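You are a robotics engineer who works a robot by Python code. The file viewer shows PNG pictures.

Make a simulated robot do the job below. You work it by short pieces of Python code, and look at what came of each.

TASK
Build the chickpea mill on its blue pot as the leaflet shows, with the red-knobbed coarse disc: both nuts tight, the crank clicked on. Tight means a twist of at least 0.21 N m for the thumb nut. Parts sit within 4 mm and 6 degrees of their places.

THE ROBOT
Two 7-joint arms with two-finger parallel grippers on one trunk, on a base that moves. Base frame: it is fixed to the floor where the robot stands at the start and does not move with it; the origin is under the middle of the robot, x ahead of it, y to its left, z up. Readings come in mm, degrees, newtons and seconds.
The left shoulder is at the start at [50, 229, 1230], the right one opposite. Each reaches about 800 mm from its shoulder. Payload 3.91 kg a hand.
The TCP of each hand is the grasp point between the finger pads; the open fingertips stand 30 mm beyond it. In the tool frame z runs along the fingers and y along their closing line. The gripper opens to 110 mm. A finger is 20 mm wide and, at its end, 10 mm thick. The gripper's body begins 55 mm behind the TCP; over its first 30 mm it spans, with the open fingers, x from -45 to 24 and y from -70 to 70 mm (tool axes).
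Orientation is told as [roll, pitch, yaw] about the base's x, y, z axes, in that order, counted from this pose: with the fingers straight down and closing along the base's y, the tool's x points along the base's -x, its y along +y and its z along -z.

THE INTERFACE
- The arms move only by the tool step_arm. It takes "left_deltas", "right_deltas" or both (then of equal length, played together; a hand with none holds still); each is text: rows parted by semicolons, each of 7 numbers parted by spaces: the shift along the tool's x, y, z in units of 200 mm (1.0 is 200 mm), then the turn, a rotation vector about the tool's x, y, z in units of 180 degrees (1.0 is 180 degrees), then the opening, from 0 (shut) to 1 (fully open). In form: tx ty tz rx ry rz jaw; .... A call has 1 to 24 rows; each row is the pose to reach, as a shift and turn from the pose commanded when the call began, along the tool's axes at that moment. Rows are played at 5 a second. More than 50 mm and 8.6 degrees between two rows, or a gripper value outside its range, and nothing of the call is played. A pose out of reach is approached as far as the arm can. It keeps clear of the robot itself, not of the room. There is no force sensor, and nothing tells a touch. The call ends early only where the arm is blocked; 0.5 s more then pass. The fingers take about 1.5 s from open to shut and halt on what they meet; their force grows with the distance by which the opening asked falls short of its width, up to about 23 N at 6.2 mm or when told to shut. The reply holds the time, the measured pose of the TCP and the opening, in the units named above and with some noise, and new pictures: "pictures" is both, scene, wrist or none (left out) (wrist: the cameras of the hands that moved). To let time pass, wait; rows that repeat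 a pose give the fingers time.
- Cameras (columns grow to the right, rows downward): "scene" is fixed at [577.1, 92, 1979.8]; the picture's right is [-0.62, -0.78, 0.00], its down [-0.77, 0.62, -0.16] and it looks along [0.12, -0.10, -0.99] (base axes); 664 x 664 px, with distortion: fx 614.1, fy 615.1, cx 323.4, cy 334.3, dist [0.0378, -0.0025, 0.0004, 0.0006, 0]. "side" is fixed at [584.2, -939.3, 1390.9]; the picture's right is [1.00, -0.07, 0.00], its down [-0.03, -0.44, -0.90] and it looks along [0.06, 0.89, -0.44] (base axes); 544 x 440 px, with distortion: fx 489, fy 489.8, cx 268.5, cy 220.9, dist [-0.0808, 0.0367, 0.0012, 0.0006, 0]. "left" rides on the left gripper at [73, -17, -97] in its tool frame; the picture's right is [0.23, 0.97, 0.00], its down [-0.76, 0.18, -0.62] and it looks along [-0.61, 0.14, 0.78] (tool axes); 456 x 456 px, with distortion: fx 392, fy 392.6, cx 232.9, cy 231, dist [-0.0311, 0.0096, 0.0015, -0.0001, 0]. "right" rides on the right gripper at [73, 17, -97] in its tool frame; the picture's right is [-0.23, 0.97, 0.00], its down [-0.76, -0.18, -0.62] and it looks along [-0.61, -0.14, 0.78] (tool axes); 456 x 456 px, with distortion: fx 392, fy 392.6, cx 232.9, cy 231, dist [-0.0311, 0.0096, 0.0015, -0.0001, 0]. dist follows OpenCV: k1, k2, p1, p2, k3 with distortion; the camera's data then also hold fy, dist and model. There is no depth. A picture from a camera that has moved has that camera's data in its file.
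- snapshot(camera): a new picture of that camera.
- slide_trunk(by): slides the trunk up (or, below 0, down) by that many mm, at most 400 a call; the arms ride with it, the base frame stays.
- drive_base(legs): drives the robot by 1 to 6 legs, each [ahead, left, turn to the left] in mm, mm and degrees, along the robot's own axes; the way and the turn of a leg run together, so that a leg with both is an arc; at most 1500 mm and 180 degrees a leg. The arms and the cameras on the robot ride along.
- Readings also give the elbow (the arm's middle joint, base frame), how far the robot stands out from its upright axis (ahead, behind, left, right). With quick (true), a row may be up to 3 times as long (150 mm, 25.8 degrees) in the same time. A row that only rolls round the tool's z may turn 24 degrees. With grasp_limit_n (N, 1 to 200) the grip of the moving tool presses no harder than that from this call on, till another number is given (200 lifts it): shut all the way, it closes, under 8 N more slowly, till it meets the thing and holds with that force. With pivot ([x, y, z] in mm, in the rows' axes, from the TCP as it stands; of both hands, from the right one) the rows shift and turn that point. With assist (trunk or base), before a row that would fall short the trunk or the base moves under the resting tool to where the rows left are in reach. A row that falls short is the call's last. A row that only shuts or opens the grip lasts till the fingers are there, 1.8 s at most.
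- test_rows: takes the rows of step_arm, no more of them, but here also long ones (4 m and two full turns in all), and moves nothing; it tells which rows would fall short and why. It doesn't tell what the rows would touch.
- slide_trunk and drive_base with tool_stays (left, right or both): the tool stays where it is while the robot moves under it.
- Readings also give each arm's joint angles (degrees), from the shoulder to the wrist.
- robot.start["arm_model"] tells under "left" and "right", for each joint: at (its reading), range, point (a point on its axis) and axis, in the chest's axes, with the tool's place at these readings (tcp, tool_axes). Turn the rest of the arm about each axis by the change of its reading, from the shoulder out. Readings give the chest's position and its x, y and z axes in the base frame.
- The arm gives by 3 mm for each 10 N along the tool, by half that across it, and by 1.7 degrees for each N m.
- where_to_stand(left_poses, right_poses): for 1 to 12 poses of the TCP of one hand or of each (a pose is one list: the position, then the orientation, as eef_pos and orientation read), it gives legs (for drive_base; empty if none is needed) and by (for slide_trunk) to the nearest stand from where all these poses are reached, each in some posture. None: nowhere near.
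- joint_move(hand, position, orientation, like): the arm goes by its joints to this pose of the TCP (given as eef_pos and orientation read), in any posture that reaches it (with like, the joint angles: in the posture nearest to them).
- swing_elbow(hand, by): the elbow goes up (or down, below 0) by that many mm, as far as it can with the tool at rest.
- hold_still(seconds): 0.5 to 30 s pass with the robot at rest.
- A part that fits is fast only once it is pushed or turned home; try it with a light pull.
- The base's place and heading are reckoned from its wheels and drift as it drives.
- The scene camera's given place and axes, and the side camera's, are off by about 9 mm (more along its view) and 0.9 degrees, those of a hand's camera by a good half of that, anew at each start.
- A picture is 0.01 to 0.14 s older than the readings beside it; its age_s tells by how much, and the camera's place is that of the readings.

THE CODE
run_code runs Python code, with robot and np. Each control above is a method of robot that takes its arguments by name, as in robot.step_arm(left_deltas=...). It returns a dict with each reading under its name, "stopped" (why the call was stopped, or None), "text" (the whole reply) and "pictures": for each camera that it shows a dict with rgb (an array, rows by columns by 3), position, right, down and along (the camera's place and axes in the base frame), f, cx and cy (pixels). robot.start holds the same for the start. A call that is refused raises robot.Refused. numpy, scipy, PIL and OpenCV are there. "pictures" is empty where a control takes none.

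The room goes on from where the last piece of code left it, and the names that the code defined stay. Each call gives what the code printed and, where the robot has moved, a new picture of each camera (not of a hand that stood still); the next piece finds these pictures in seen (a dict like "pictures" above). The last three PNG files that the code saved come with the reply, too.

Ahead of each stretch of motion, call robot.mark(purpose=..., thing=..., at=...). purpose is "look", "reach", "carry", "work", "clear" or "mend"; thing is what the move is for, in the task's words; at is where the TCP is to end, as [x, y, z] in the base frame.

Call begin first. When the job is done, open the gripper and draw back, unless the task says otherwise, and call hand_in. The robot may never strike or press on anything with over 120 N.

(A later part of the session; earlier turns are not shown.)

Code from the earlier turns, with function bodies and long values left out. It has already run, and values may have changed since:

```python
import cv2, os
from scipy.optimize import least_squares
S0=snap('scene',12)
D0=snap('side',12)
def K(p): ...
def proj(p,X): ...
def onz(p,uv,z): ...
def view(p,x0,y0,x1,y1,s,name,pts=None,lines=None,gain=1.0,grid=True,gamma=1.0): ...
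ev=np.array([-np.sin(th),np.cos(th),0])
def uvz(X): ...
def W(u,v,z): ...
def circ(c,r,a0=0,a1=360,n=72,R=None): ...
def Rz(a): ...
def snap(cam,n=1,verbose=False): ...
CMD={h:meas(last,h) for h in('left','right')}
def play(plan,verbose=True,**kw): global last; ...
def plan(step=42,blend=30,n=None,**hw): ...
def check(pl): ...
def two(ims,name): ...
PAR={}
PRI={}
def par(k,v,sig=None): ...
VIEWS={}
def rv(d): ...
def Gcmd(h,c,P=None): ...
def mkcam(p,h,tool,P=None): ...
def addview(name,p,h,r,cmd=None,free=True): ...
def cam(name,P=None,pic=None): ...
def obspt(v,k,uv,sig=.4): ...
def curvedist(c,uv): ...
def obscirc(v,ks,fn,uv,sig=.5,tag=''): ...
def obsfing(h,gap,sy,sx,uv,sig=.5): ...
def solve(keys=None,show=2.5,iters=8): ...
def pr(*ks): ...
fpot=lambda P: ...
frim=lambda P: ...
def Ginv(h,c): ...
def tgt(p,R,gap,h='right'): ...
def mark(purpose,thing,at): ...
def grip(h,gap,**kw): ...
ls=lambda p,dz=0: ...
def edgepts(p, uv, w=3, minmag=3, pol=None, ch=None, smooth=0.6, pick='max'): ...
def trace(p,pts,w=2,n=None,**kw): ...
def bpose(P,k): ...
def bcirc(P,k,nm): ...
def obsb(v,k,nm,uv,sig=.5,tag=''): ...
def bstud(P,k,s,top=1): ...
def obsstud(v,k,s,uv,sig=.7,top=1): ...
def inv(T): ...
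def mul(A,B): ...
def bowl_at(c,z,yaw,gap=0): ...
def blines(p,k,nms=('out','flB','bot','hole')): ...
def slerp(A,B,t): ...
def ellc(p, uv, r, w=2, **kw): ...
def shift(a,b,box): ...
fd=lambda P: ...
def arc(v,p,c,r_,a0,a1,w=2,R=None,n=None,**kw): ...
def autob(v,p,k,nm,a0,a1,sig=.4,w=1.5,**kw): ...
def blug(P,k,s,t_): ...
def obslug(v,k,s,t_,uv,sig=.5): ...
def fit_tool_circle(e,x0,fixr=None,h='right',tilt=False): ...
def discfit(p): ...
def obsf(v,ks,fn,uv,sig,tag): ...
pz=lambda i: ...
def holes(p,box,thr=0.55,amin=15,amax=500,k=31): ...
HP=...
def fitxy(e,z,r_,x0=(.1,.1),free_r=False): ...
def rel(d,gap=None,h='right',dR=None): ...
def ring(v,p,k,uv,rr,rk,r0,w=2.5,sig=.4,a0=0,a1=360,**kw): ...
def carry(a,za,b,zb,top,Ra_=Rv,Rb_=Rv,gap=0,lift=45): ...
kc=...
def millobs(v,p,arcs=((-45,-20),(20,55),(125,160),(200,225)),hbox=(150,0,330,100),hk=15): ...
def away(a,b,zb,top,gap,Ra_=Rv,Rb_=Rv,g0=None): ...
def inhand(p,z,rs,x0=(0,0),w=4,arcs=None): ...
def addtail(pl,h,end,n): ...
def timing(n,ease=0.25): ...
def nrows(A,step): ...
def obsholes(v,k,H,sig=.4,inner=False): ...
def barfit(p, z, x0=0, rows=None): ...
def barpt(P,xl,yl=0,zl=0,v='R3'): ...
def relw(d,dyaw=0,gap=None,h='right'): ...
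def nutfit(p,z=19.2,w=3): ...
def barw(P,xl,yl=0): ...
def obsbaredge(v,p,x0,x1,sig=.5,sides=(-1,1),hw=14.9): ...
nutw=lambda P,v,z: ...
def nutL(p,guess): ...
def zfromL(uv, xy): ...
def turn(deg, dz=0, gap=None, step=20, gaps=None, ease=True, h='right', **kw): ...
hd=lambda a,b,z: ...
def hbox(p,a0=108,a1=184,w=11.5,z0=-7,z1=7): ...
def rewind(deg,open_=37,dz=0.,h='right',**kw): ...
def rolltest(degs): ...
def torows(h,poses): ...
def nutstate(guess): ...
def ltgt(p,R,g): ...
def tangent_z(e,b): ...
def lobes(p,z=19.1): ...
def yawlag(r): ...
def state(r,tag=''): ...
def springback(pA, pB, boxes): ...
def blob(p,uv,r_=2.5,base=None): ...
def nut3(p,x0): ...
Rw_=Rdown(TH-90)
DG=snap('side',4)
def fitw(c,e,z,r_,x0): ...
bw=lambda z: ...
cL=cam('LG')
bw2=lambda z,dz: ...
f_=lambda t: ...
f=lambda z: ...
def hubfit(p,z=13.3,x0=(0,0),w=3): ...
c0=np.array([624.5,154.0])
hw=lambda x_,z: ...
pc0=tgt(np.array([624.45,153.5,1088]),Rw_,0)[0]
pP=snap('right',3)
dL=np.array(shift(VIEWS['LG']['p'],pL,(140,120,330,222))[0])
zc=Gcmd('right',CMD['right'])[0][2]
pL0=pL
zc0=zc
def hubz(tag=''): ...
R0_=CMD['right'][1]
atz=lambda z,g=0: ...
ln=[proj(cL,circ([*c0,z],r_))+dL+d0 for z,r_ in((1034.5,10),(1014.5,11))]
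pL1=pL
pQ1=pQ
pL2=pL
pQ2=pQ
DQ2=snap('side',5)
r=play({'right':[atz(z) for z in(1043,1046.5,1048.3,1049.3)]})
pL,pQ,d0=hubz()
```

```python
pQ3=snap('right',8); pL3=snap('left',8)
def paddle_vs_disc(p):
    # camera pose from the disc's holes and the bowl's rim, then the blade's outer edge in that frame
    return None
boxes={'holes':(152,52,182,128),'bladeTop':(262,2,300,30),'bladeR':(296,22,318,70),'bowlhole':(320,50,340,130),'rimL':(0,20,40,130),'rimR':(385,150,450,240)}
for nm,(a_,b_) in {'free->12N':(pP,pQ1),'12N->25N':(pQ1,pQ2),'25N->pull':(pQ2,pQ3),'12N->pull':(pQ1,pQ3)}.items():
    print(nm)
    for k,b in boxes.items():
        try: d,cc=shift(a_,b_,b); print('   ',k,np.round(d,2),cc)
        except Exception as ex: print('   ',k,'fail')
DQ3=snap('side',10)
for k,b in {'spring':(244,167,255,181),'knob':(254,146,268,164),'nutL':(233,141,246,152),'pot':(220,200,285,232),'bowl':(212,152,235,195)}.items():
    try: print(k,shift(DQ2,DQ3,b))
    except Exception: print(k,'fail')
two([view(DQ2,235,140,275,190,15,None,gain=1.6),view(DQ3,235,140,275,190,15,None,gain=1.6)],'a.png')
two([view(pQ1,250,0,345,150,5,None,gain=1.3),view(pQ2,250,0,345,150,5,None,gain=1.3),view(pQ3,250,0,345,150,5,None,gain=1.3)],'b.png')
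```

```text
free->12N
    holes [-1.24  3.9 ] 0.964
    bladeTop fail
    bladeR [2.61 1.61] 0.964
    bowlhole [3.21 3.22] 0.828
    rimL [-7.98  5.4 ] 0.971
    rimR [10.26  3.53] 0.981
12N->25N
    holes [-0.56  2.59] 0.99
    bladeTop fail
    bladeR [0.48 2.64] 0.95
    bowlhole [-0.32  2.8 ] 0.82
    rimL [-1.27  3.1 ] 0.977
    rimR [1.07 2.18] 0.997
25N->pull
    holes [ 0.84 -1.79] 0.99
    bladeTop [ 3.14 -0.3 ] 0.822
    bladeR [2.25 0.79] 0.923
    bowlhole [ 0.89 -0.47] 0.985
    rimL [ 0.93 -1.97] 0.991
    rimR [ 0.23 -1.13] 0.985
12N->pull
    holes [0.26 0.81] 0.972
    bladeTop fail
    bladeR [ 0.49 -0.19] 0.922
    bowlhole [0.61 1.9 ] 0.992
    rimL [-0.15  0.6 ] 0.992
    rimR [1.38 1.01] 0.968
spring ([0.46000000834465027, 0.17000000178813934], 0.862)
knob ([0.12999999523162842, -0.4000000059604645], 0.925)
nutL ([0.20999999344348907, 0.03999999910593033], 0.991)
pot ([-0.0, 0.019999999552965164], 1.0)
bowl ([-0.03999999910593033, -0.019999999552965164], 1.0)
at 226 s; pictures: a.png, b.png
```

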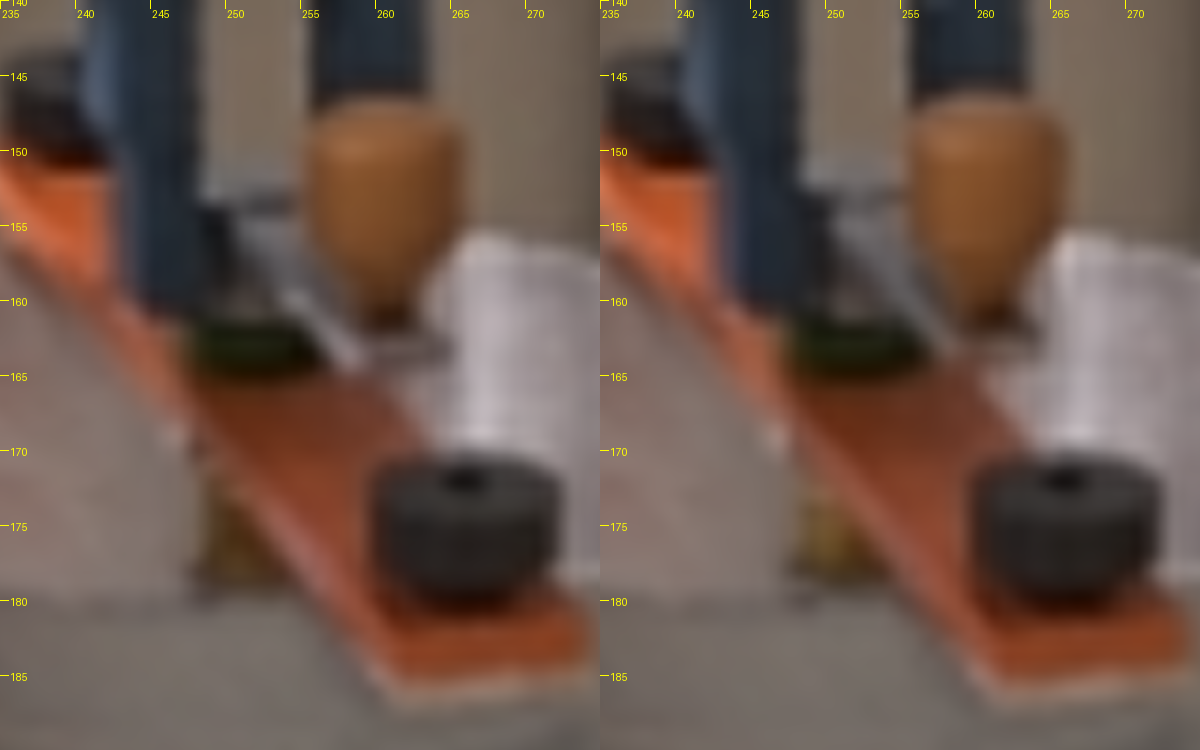

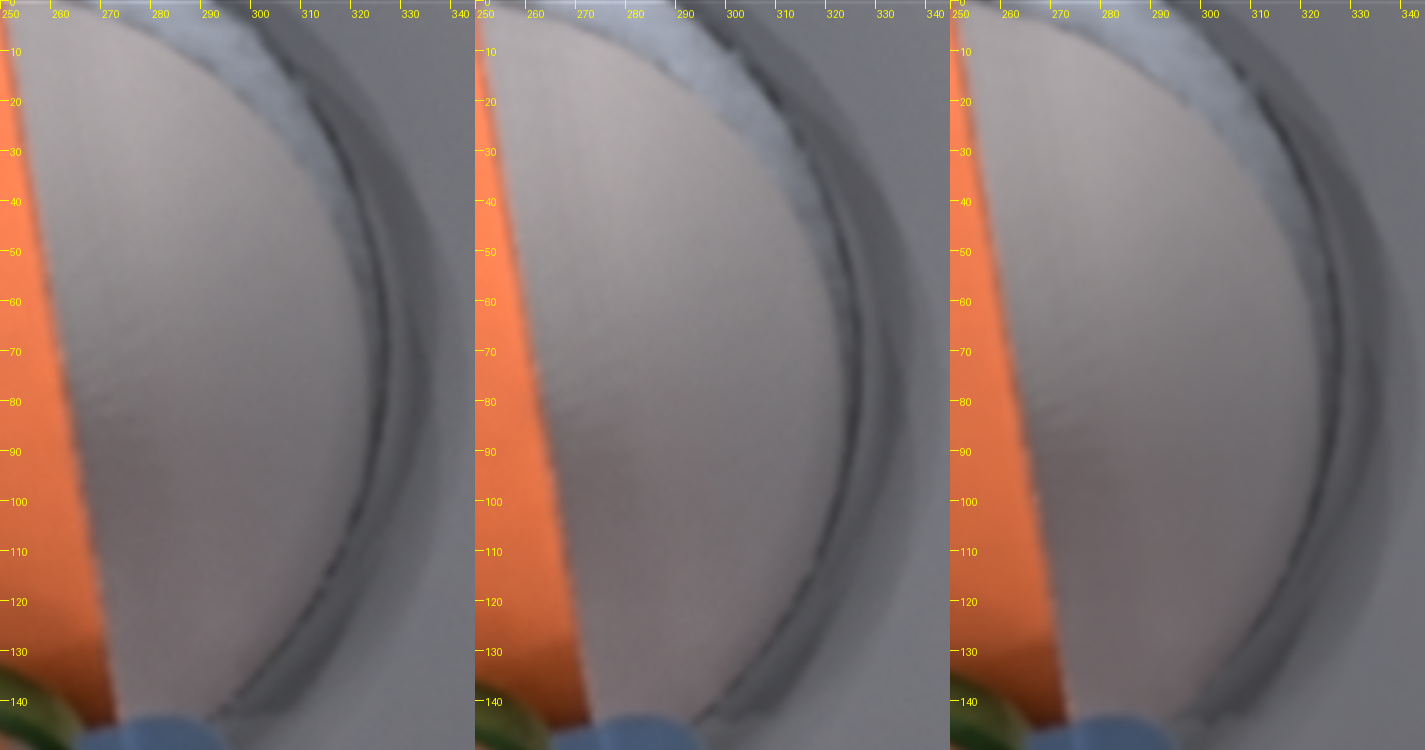

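```python
def relfit(p,name):
    addview(name,p,'right',r,free=False)
    return name
# camera poses from the disc's holes and the bowl's rim, in each picture
def campose(p,z0):
    base=(np.array([624.4,153.5,z0]),Rw_)
    mk=lambda x:mkcam(p,'right',(base[0]+x[:3],rv(x[3:])@base[1]),PAR)
    x=np.zeros(6)+1e-3
    Hs=np.array([blob({'f32':255-p['f32']},u,5.0) for u in proj(mk(x),PAR['d3'][:3]+HP@Rz(PAR['d3'][3]).T) if 150<u[0]<188 and 50<u[1]<140 and u[0]<160+(u[1]-20)*.23])
    M=PAR['d3'][:3]+HP@Rz(PAR['d3'][3]).T
    for it,w in enumerate((4,1.8,1.5)):
        c=mk(x); c_,r_,R_=bcirc(PAR,'b7','out'); ci,ri,_=bcirc(PAR,'b7','in')
        eo=np.vstack([edgepts(p,proj(c,circ(c_,r_,a,b,24,R_)),w) for a,b in((-118,-40),(42,80))])
        j=np.linalg.norm(Hs[:,None]-proj(c,M)[None],axis=2).argmin(1)
        f=lambda x:np.r_[curvedist(proj(mk(x),circ(c_,r_,n=721,R=R_)),eo)/.3,(proj(mk(x),M[j])-Hs).ravel()/.2,x[:3]/3,x[3:]/.4]
        x=least_squares(f,x,loss='soft_l1',jac=lambda x:np.array([(f(x+d)-f(x-d))/.02 for d in np.eye(6)*.01]).T).x
    return mk(x),x,len(Hs)
pts=[(272,3),(285,12),(297,23),(308,38),(315,52)]
res={}
for nm,p,z0,off in(('12N',pQ1,1048.3,(0,0)),('25N',pQ2,1047,(0,2)),('pull',pQ3,1047.6,(.5,1))):
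    c,x_,n_=campose(p,z0)
    e=trace(p,np.array(pts)+off,2.5,n=40,ch=[1,0,-1],minmag=.3,smooth=1.0)
    X=onz(c,e,922)-np.r_[PAR['d3'][:2],0]; an=np.degrees(np.arctan2(X[:,1],X[:,0])); rr=np.hypot(X[:,0],X[:,1]); k=np.polyfit(an-65,rr,2)
    print(nm,(np.array([624.4,153.5,z0])+x_[:3]).round(2),x_[3:].round(2),n_,'an',an.min().round(),an.max().round(),'blade radius at 45,65,85:',np.polyval(k,[-20,0,20]).round(2)); res[nm]=e
c,_,_=campose(pQ3,1047.6); X0=onz(c,res['pull'],922); X1=onz(c,proj(c,X0+[0,0,1]),922); print('radial change for 1 mm of lift',(np.linalg.norm(X1[:,:2]-PAR['d3'][:2],axis=1)-np.linalg.norm(X0[:,:2]-PAR['d3'][:2],axis=1))[::8].round(2))
two([view(p,250,0,345,90,5,None,gain=1.3,pts=res[k]) for p,k in((pQ1,'12N'),(pQ2,'25N'),(pQ3,'pull'))],'a.png')
```

```text
12N [ 624.59  154.05 1048.76] [-0.13 -0.    0.25] 5 an 49.0 71.0 blade radius at 45,65,85: [43.74 47.24 42.53]
25N [ 624.78  154.78 1047.27] [-0.    0.01  0.3 ] 5 an 31.0 71.0 blade radius at 45,65,85: [47.22 47.25 45.59]
pull [ 624.52  154.7  1047.87] [-0.3   0.07  0.31] 5 an 50.0 71.0 blade radius at 45,65,85: [47.54 46.48 46.08]
radial change for 1 mm of lift [-0.1  -0.08 -0.05]
at 226 s; pictures: a.png
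```

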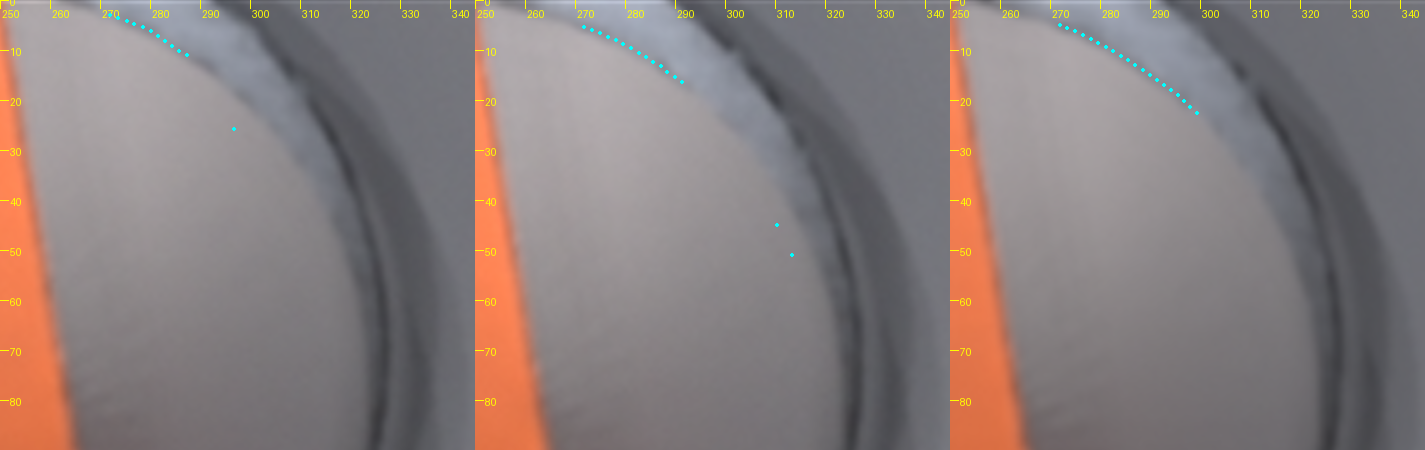

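```python
mark('work','crank',[624.5,153.5,1050])
r=play({'right':[atz(z) for z in(1050.4,1051.3)]})
pL,pQ,d0=hubz(); DQ4=snap('side',8); pQ4=snap('right',6); pL4=snap('left',8)
c,x_,n_=campose(pQ4,1048.5); print('TCP by picture',(np.array([624.4,153.5,1048.5])+x_[:3]).round(2),x_[3:].round(2))
print('left: pot',shift(pL3,pL4,(170,50,330,125)),'bowl',shift(pL3,pL4,(135,160,215,245)),'nut',shift(pL3,pL4,(215,160,270,222)),'hub',shift(pL3,pL4,(221,246,238,263)),'bush',shift(pL3,pL4,(216,222,248,234)))
for k,b in {'spring':(244,167,255,181),'knob':(254,146,268,164),'nutR':(258,168,275,187),'pot':(220,205,285,232),'bowl':(212,152,235,195),'handle':(293,156,328,174)}.items():
    try: print(k,shift(DQ3,DQ4,b))
    except Exception: print(k,'fail')
two([view(pQ4,170,110,310,240,6,None,gain=1.3),view(pL4,200,215,265,285,11,None,gain=1.3,lines=ln)],'a.png')
two([view(pQ3,130,0,350,170,3.4,None,gain=1.3),view(pQ4,130,0,350,170,3.4,None,gain=1.3)],'b.png')
```

```text
right pos [ 624.6  152.6 1049.3] ori [-0.1, -0.3, -75.6] gap 21.1 meas-cmd [ 0.07 -1.32 -1.63] [-0.26, 0.04, -0.22] q [104, 8, -102, 103, -78, 78, 5]
 t 226.8 chest [296.7, 7.1, 1227.8] stopped None
 cmd dz -4.7 knob dz -5.39 0.97 finger dz -7.86 0.95 hub in hand ([0.4300000071525574, 2.8499999046325684], 0.988)
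TCP by picture [ 624.49  155.13 1048.  ] [-0.21 -0.35  0.38]
left: pot ([-0.07999999821186066, -0.09000000357627869], 0.998) bowl ([0.33000001311302185, 1.6799999475479126], 0.953) nut ([0.6299999952316284, 1.3700000047683716], 0.968) hub ([0.10999999940395355, 0.9599999785423279], 0.868) bush ([1.100000023841858, 1.5099999904632568], 0.991)
spring ([0.46000000834465027, -1.1100000143051147], 0.94)
knob ([0.10999999940395355, 0.15000000596046448], 0.88)
nutR ([0.3499999940395355, -0.6299999952316284], 0.925)
pot ([-0.019999999552965164, -0.009999999776482582], 1.0)
bowl ([0.12999999523162842, -1.0199999809265137], 0.997)
handle ([0.029999999329447746, 0.3799999952316284], 0.969)
at 227 s; pictures: scene, side, a.png, b.png
```

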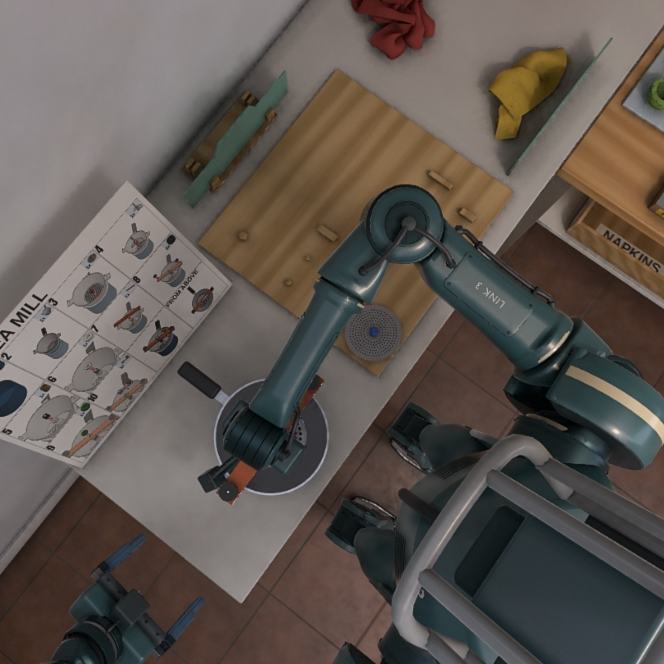

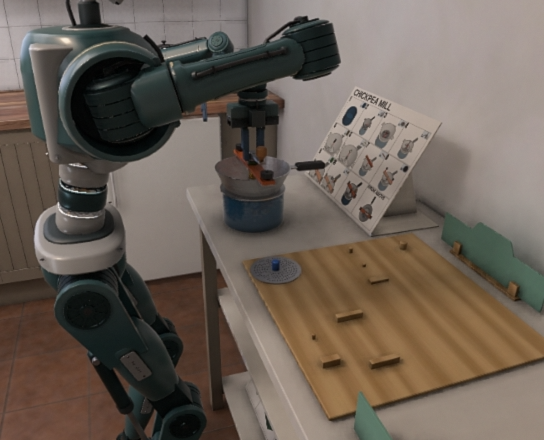

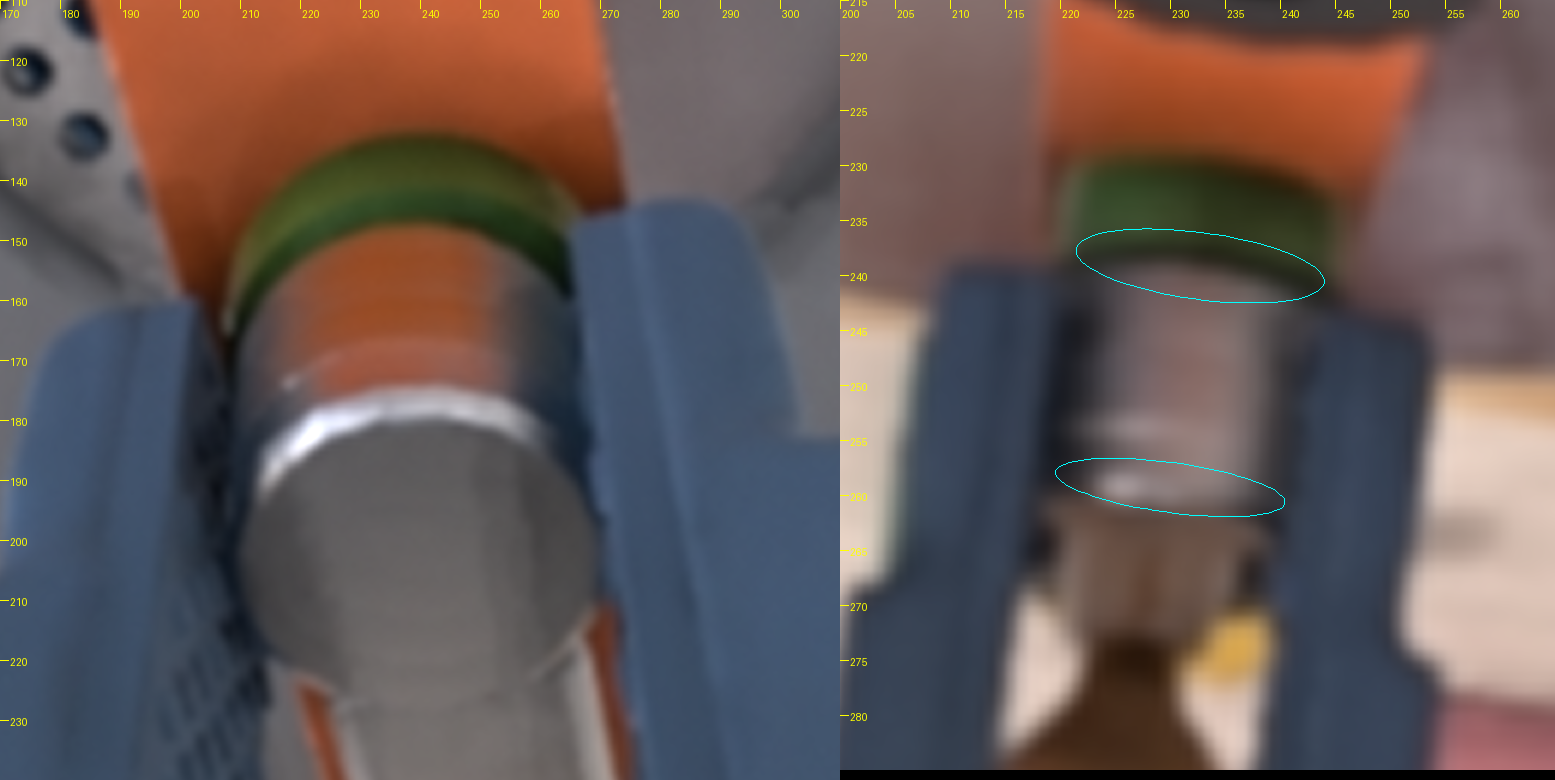

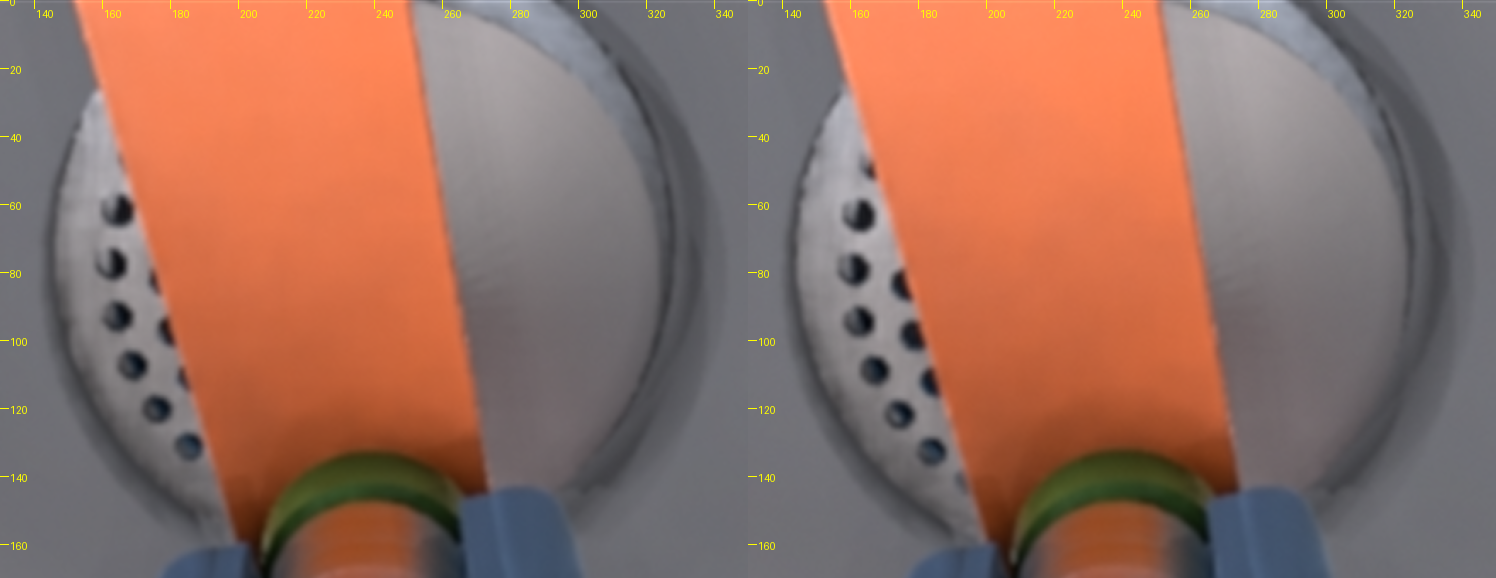

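```python
mark('work','crank',[624.5,153.5,1046.3])
r=play({'right':[atz(z) for z in(1049.5,1047.5,1046.3)]})
pL5=snap('left',5)
print('left: pot',shift(pL1,pL5,(170,50,330,125)),'bowl',shift(pL1,pL5,(135,160,215,245)),'nut',shift(pL1,pL5,(215,160,270,222)),'hub',shift(pL1,pL5,(221,246,238,263)),'bush',shift(pL1,pL5,(216,222,248,234)))
pend=W(570,-230,1125)
mark('clear','crank',pend)
r=play({'right':[atz(1046.8,42)]})
assert r['right_finger_gap']>32
pR=Gcmd('right',CMD['right'])[0]
wr=[tgt(np.r_[pR[:2],1122],Rw_,60),tgt(pend,Rw_,90)]
pl=plan(right=wr,blend=22); check(pl)
for p_ in pl['right']: print(uvz(p_[0]).round(0),end=' ')
r=play(pl)
SZ=snap('scene',6); DZ=snap('side',6); pLZ=snap('left',6); addview('LZ',pLZ,'left',r)
view(SZ,165,345,345,515,5.2,'a.png',gain=1.2); view(DZ,200,125,335,240,7,'b.png',gain=1.4); view(pLZ,120,40,380,310,3.4,'c.png',gain=1.15)
```

```text
right pos [ 624.   153.3 1046.9] ori [0.1, -0.3, -75.6] gap 21.1 meas-cmd [-0.53 -0.62  0.97] [-0.21, -0.16, -0.22] q [104, 8, -102, 103, -79, 77, 6]
 t 227.7 chest [296.3, 6.9, 1228.0] stopped None
left: pot ([-0.4300000071525574, 0.12999999523162842], 0.976) bowl ([0.019999999552965164, 0.14000000059604645], 0.991) nut ([-0.27000001072883606, 0.30000001192092896], 0.98) hub ([-0.8299999833106995, -0.20000000298023224], 0.91) bush ([-0.019999999552965164, 0.5299999713897705], 0.951)
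right pos [ 623.9  153.5 1046.6] ori [0.1, -0.3, -75.6] gap 42.3 meas-cmd [-0.63 -0.42  0.17] [-0.21, -0.16, -0.22] q [104, 7, -102, 103, -79, 77, 6]
 t 228.5 chest [296.3, 6.9, 1227.8] stopped None
11 rows: every row is in reach
[ 643.   -8. 1059.] [ 643.   -8. 1089.] [ 641.  -15. 1120.] [ 630.  -49. 1122.] [ 618.  -84. 1123.] [ 607. -120. 1123.] [ 595. -155. 1124.] [ 584. -187. 1124.] [ 577. -210. 1125.] [ 572. -224. 1125.] [ 570. -230. 1125.] right pos [ 610.   -79.3 1125.5] ori [-0.2, 0.0, -75.3] gap 90.4 meas-cmd [ 0.26 -0.86  0.67] [0.0, 0.21, 0.08] q [115, 55, -94, 140, -68, 90, -3]
 t 231.1 chest [296.4, 6.9, 1228.0] stopped None
at 231 s; pictures: scene, right, side, a.png, b.png, c.png
```

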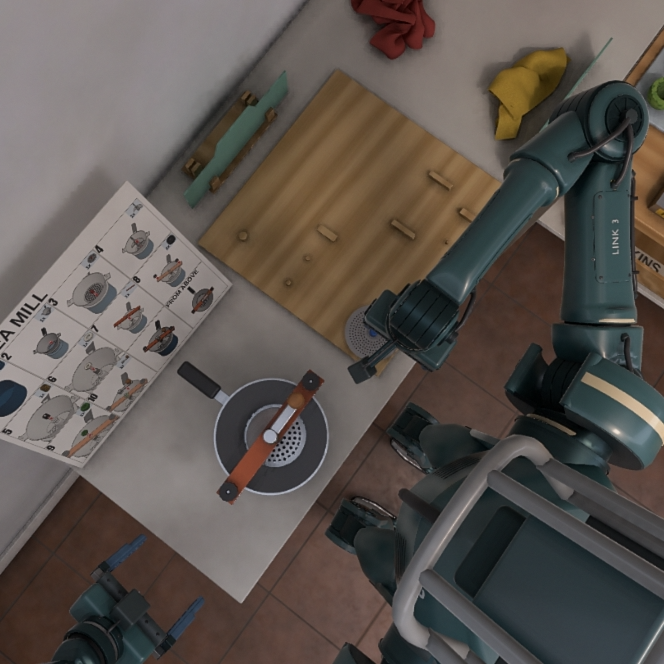

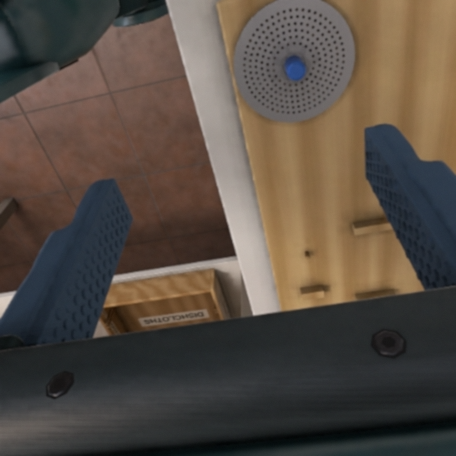

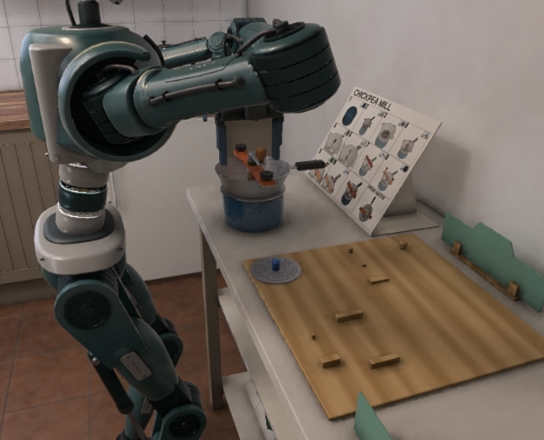

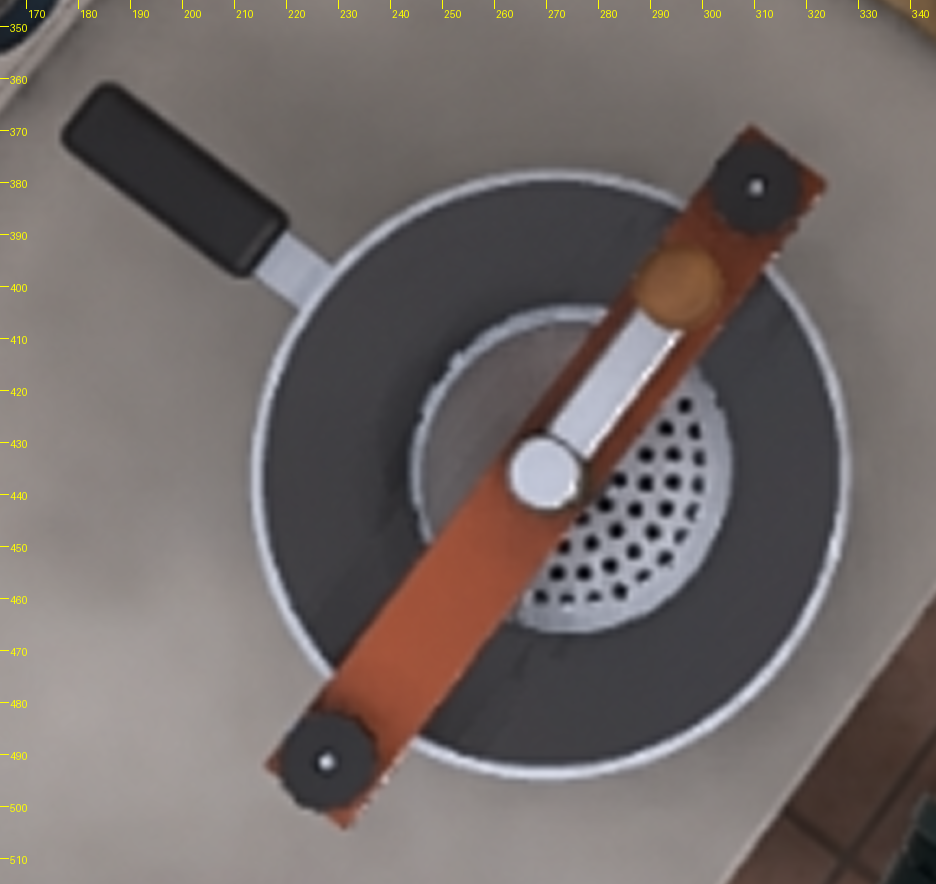

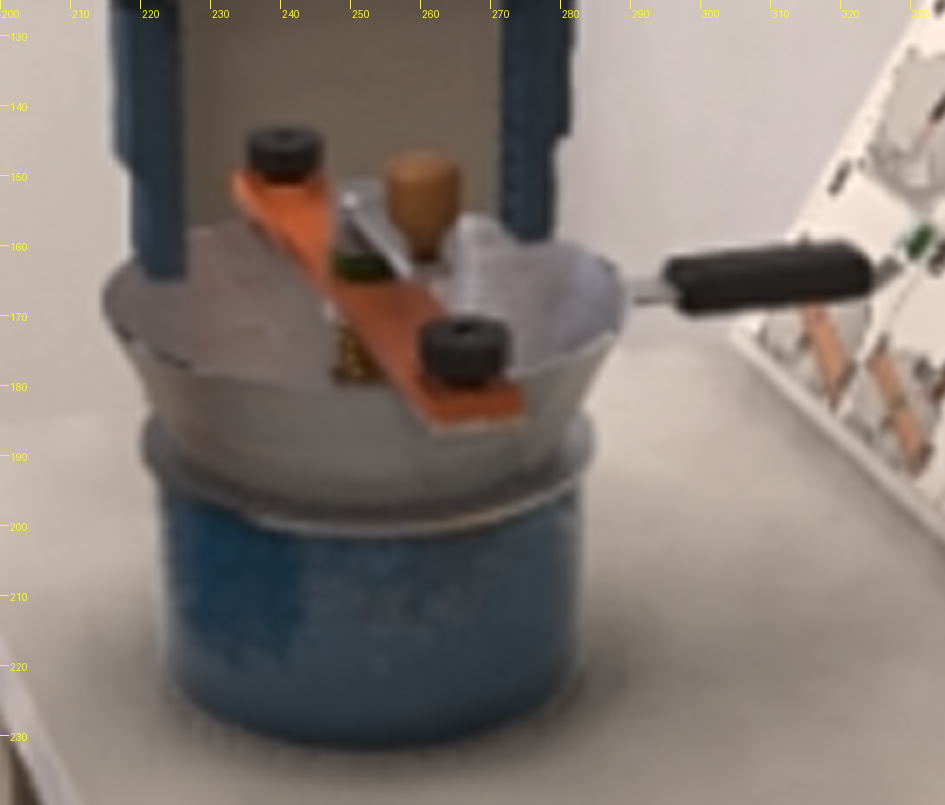

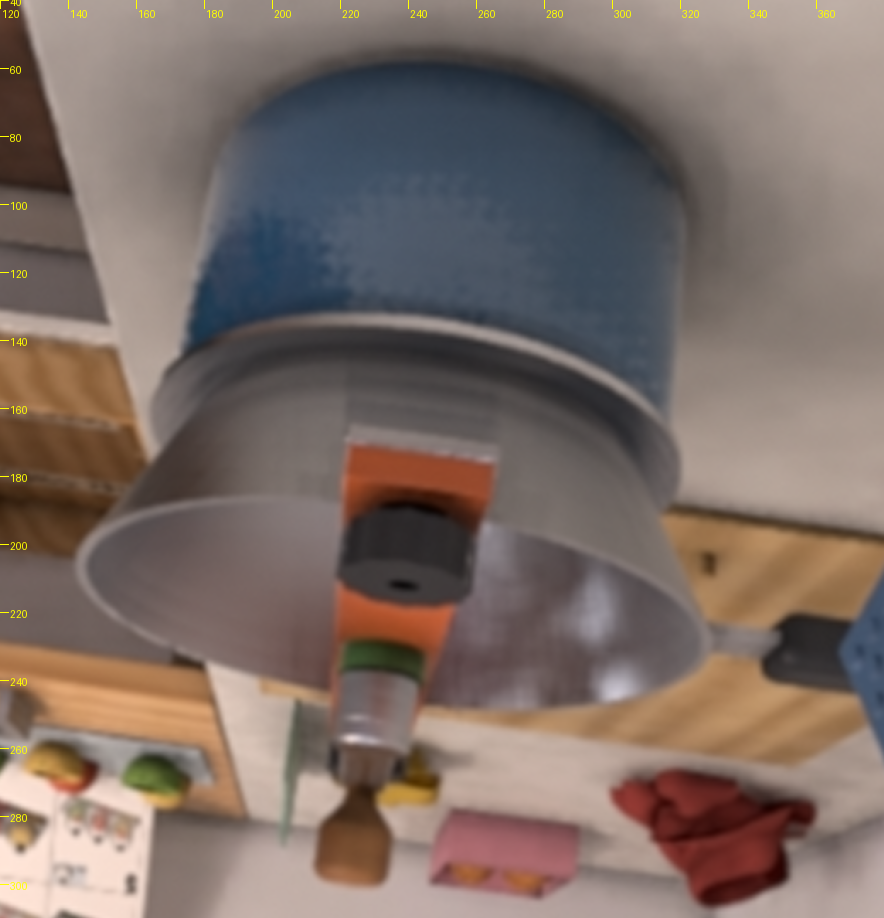

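```python
par('b8',PAR['b7'].copy()); PRI['b8']=(PAR['b7'].copy(),np.array([2,2,2,1,1,2]))
E=[autob('S',SZ,'b8','out',a,b,w=1.8) for a,b in((15,80),(100,165),(195,255),(280,345))]
for s_ in(-1,1):
    u0=proj(cam('S'),bstud(PAR,'b7',s_))[0]; u1=blob(SZ,u0,2.2); obsf('S',['b8','B'],lambda P,s_=s_:bstud(P,'b8',s_),u1,.3,'b8stud%d'%s_)
solve(['b8']); pr('b8'); print('bowl - pot',PAR['b8'][:2]-PAR['pot'][:2])
hc,sz=ellc(SZ,(269.7,435.7),6.6,1.5); print('hub',onz(cam('S'),[hc],1034.7))
kc,sz=ellc(SZ,(295.3,400),7.6,2); K=onz(cam('S'),[kc],1060); d=K-onz(cam('S'),[hc],1034.7); print('crank direction',np.degrees(np.arctan2(d[1],d[0])),'bar',PAR['b8'][5])
print('side cam vs before the crank: pot',shift(DG,DZ,(220,205,285,232)),'bowl',shift(DG,DZ,(224,180,258,200)),'handle',shift(DG,DZ,(293,156,328,174)),'nutR',shift(DG,DZ,(259,169,275,187)))
print('pot vs start',shift(D0,DZ,(220,212,285,234)))
print('left cam, pressed vs now: hub',shift(pL2,pLZ,(223,246,238,263)),'bush',shift(pL2,pLZ,(222,222,244,234)))
two([view(S0,0,0,664,664,1.15,None,grid=False),view(SZ,0,0,664,664,1.15,None,grid=False)],'a.png')
two([view(D0,150,60,544,440,1.9,None,grid=False),view(DZ,150,60,544,440,1.9,None,grid=False)],'b.png')
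two([view(pL2,205,215,260,275,11,None,gain=1.3),view(pLZ,205,215,260,275,11,None,gain=1.3)],'c.png')
```

```text
cost 0.7 its 4
b8 [624.94, 153.75, 998.74, -0.03, 0.04, -75.72] +- [0.11, 0.16, 0.99, 0.67, 0.56, 0.12]
bowl - pot [-0.43  0.73]
hub [ 623.43  153.82 1034.7 ]
Traceback (most recent call last):
  File "code113", line 7, in <module>
    kc,sz=ellc(SZ,(295.3,400),7.6,2); K=onz(cam('S'),[kc],1060); d=K-onz(cam('S'),[hc],1034.7); print('crank direction',np.degrees(np.arctan2(d[1],d[0])),'bar',PAR['b8'][5])
                                                                     ~~~^^^^^^^^^^^^^^^^^^^^^^
  File "code2", line 31, in onz
    d=ray(p,uv); t=(z-p['position'][2])/d[:,2]
  File "code2", line 27, in ray
    n=cv2.undistortPoints(uv,K(p),np.array(p['dist'])).reshape(-1,2)
                             ~^^^
TypeError: 'numpy.ndarray' object is not callable
at 231 s; pictures: none, as the robot has not moved
```

```python
knobw=K.copy()
def K(p): return np.array([[p['f'],0,p['cx']],[0,p.get('fy',p['f']),p['cy']],[0,0,1.]])
d=knobw-onz(cam('S'),[hc],1034.7); print('hub',onz(cam('S'),[hc],1034.7),'crank direction',np.degrees(np.arctan2(d[1],d[0])),'bar',PAR['b8'][5])
print('side cam vs before the crank: pot',shift(DG,DZ,(220,205,285,232)),'bowl',shift(DG,DZ,(224,180,258,200)),'handle',shift(DG,DZ,(293,156,328,174)),'nutR',shift(DG,DZ,(259,169,275,187)))
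print('pot vs start',shift(D0,DZ,(220,212,285,234)))
print('left cam, pressed vs now: hub',shift(pL2,pLZ,(223,246,238,263)),'bush',shift(pL2,pLZ,(222,222,244,234)))
two([view(S0,0,0,664,664,1.15,None,grid=False),view(SZ,0,0,664,664,1.15,None,grid=False)],'a.png')
two([view(D0,150,60,544,440,1.9,None,grid=False),view(DZ,150,60,544,440,1.9,None,grid=False)],'b.png')
two([view(pL2,205,215,260,275,11,None,gain=1.3),view(pLZ,205,215,260,275,11,None,gain=1.3)],'c.png')
```

```text
hub [ 623.43  153.82 1034.7 ] crank direction -76.2077539899229 bar -75.72291070320631
side cam vs before the crank: pot ([0.009999999776482582, -0.029999999329447746], 0.999) bowl ([0.6200000047683716, 0.699999988079071], 0.882) handle ([-0.41999998688697815, 0.7200000286102295], 0.567) nutR ([0.12999999523162842, -0.25], 0.935)
pot vs start ([-0.009999999776482582, 0.3400000035762787], 0.904)
Traceback (most recent call last):
  File "code114", line 6, in <module>
    print('left cam, pressed vs now: hub',shift(pL2,pLZ,(223,246,238,263)),'bush',shift(pL2,pLZ,(222,222,244,234)))
                                          ~~~~~^^^^^^^^^^^^^^^^^^^^^^^^^^^
  File "code32", line 9, in shift
    M=np.eye(2,3,dtype=np.float32); cc,M=cv2.findTransformECC(A_,B_,M,cv2.MOTION_TRANSLATION,(3,100,1e-5)); return M[:,2].round(2).tolist(),round(cc,3)
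                                         ~~~~~~~~~~~~~~~~~~~~^^^^^^^^^^^^^^^^^^^^^^^^^^^^^^^^^^^^^^^^^^^^^
cv2.error: OpenCV(4.12.0) /io/opencv/modules/video/src/ecc.cpp:589: error: (-7:Iterations do not converge) The algorithm stopped before its convergence. The correlation is going to be minimized. Images may be uncorrelated or non-overlapped in function 'findTransformECC'
at 231 s; pictures: none, as the robot has not moved
```

```python
two([view(S0,0,0,664,664,1.15,None,grid=False),view(SZ,0,0,664,664,1.15,None,grid=False)],'a.png')
two([view(D0,150,60,544,440,1.9,None,grid=False),view(DZ,150,60,544,440,1.9,None,grid=False)],'b.png')
two([view(pL2,205,215,260,275,11,None,gain=1.3),view(pLZ,205,215,260,275,11,None,gain=1.3)],'c.png')
print('left cam vs bush-only state: pot',shift(VIEWS['LM']['p'],pLZ,(170,50,330,125)),'flange',shift(VIEWS['LM']['p'],pLZ,(160,125,325,160)),'rim',shift(VIEWS['LM']['p'],pLZ,(135,160,200,232)))
```

```text
left cam vs bush-only state: pot ([0.14000000059604645, 0.12999999523162842], 0.995) flange ([0.3799999952316284, 0.28999999165534973], 0.977) rim ([0.3400000035762787, 0.33000001311302185], 0.919)
at 231 s; pictures: a.png, b.png, c.png
```

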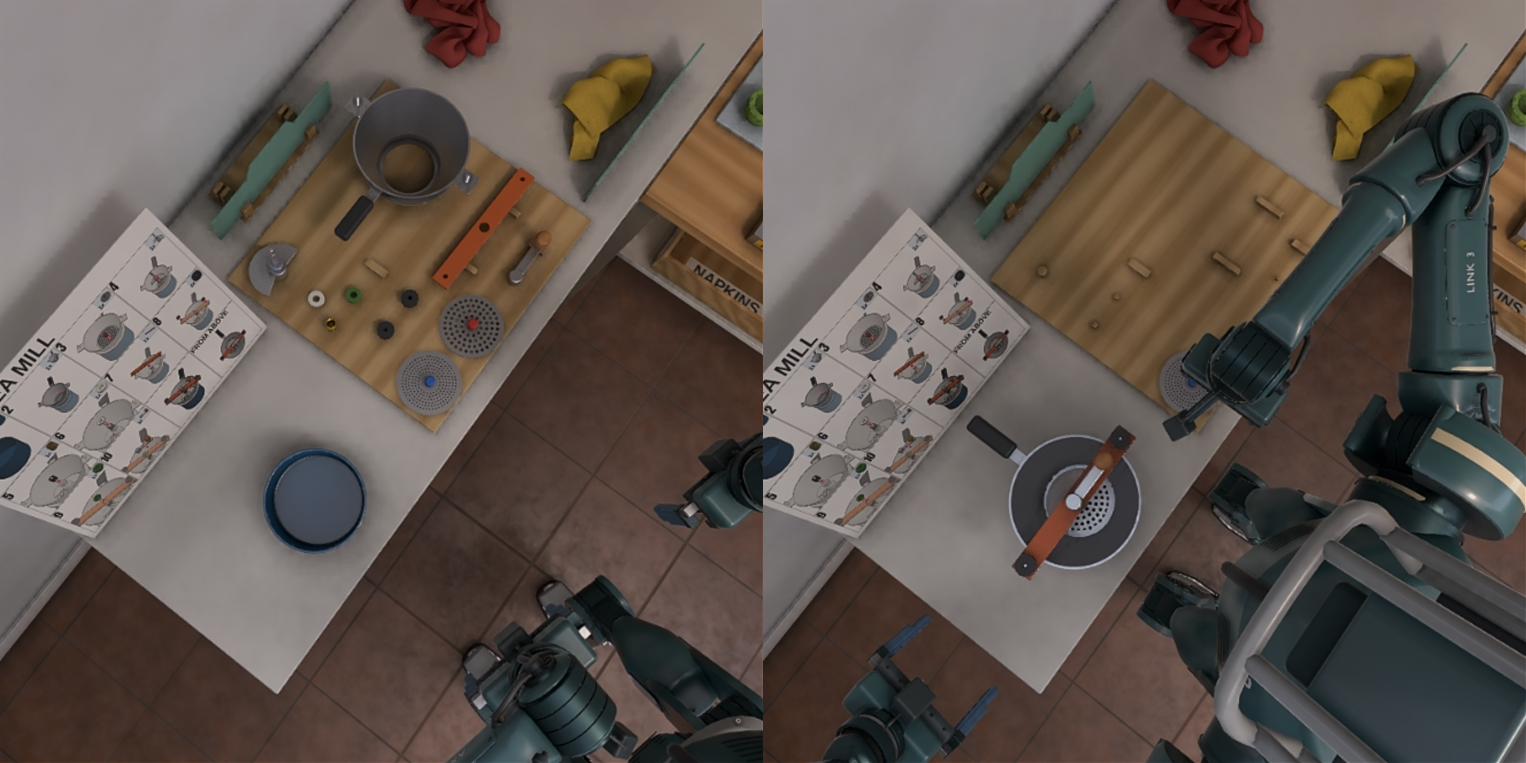

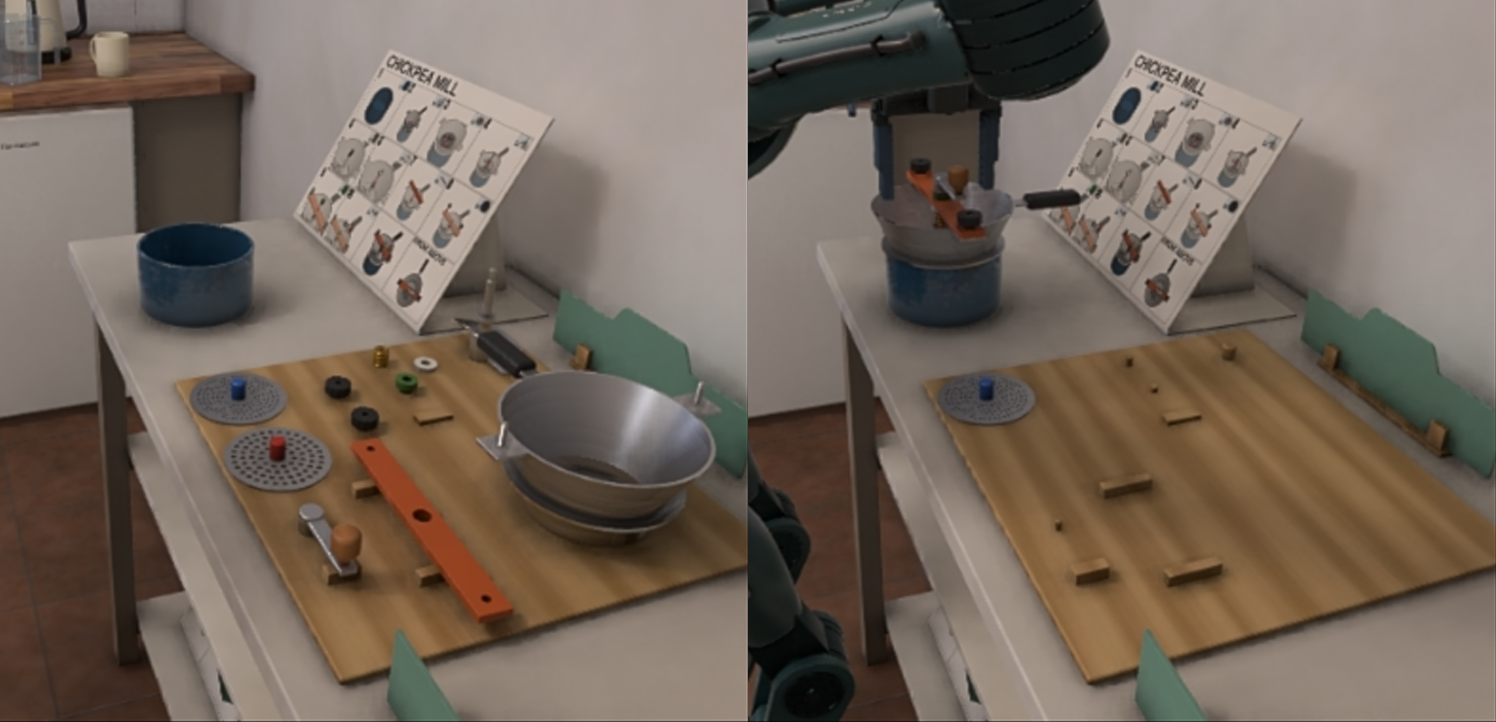

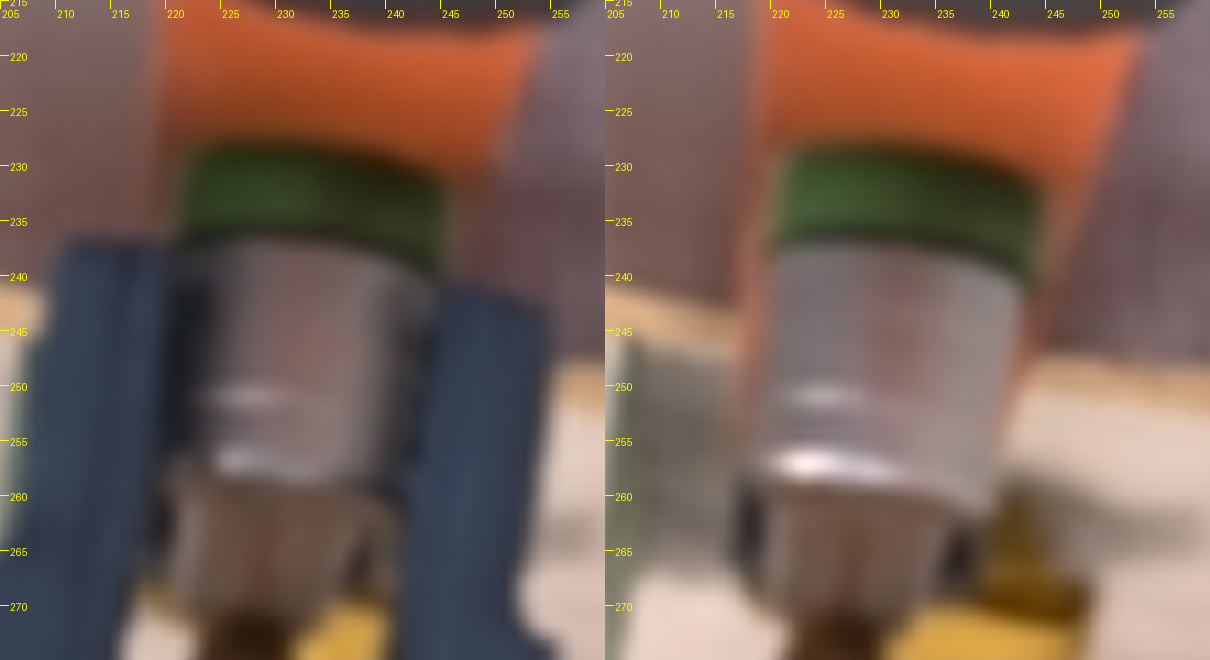

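Request:
hand_in()

```text
Handed in.
```

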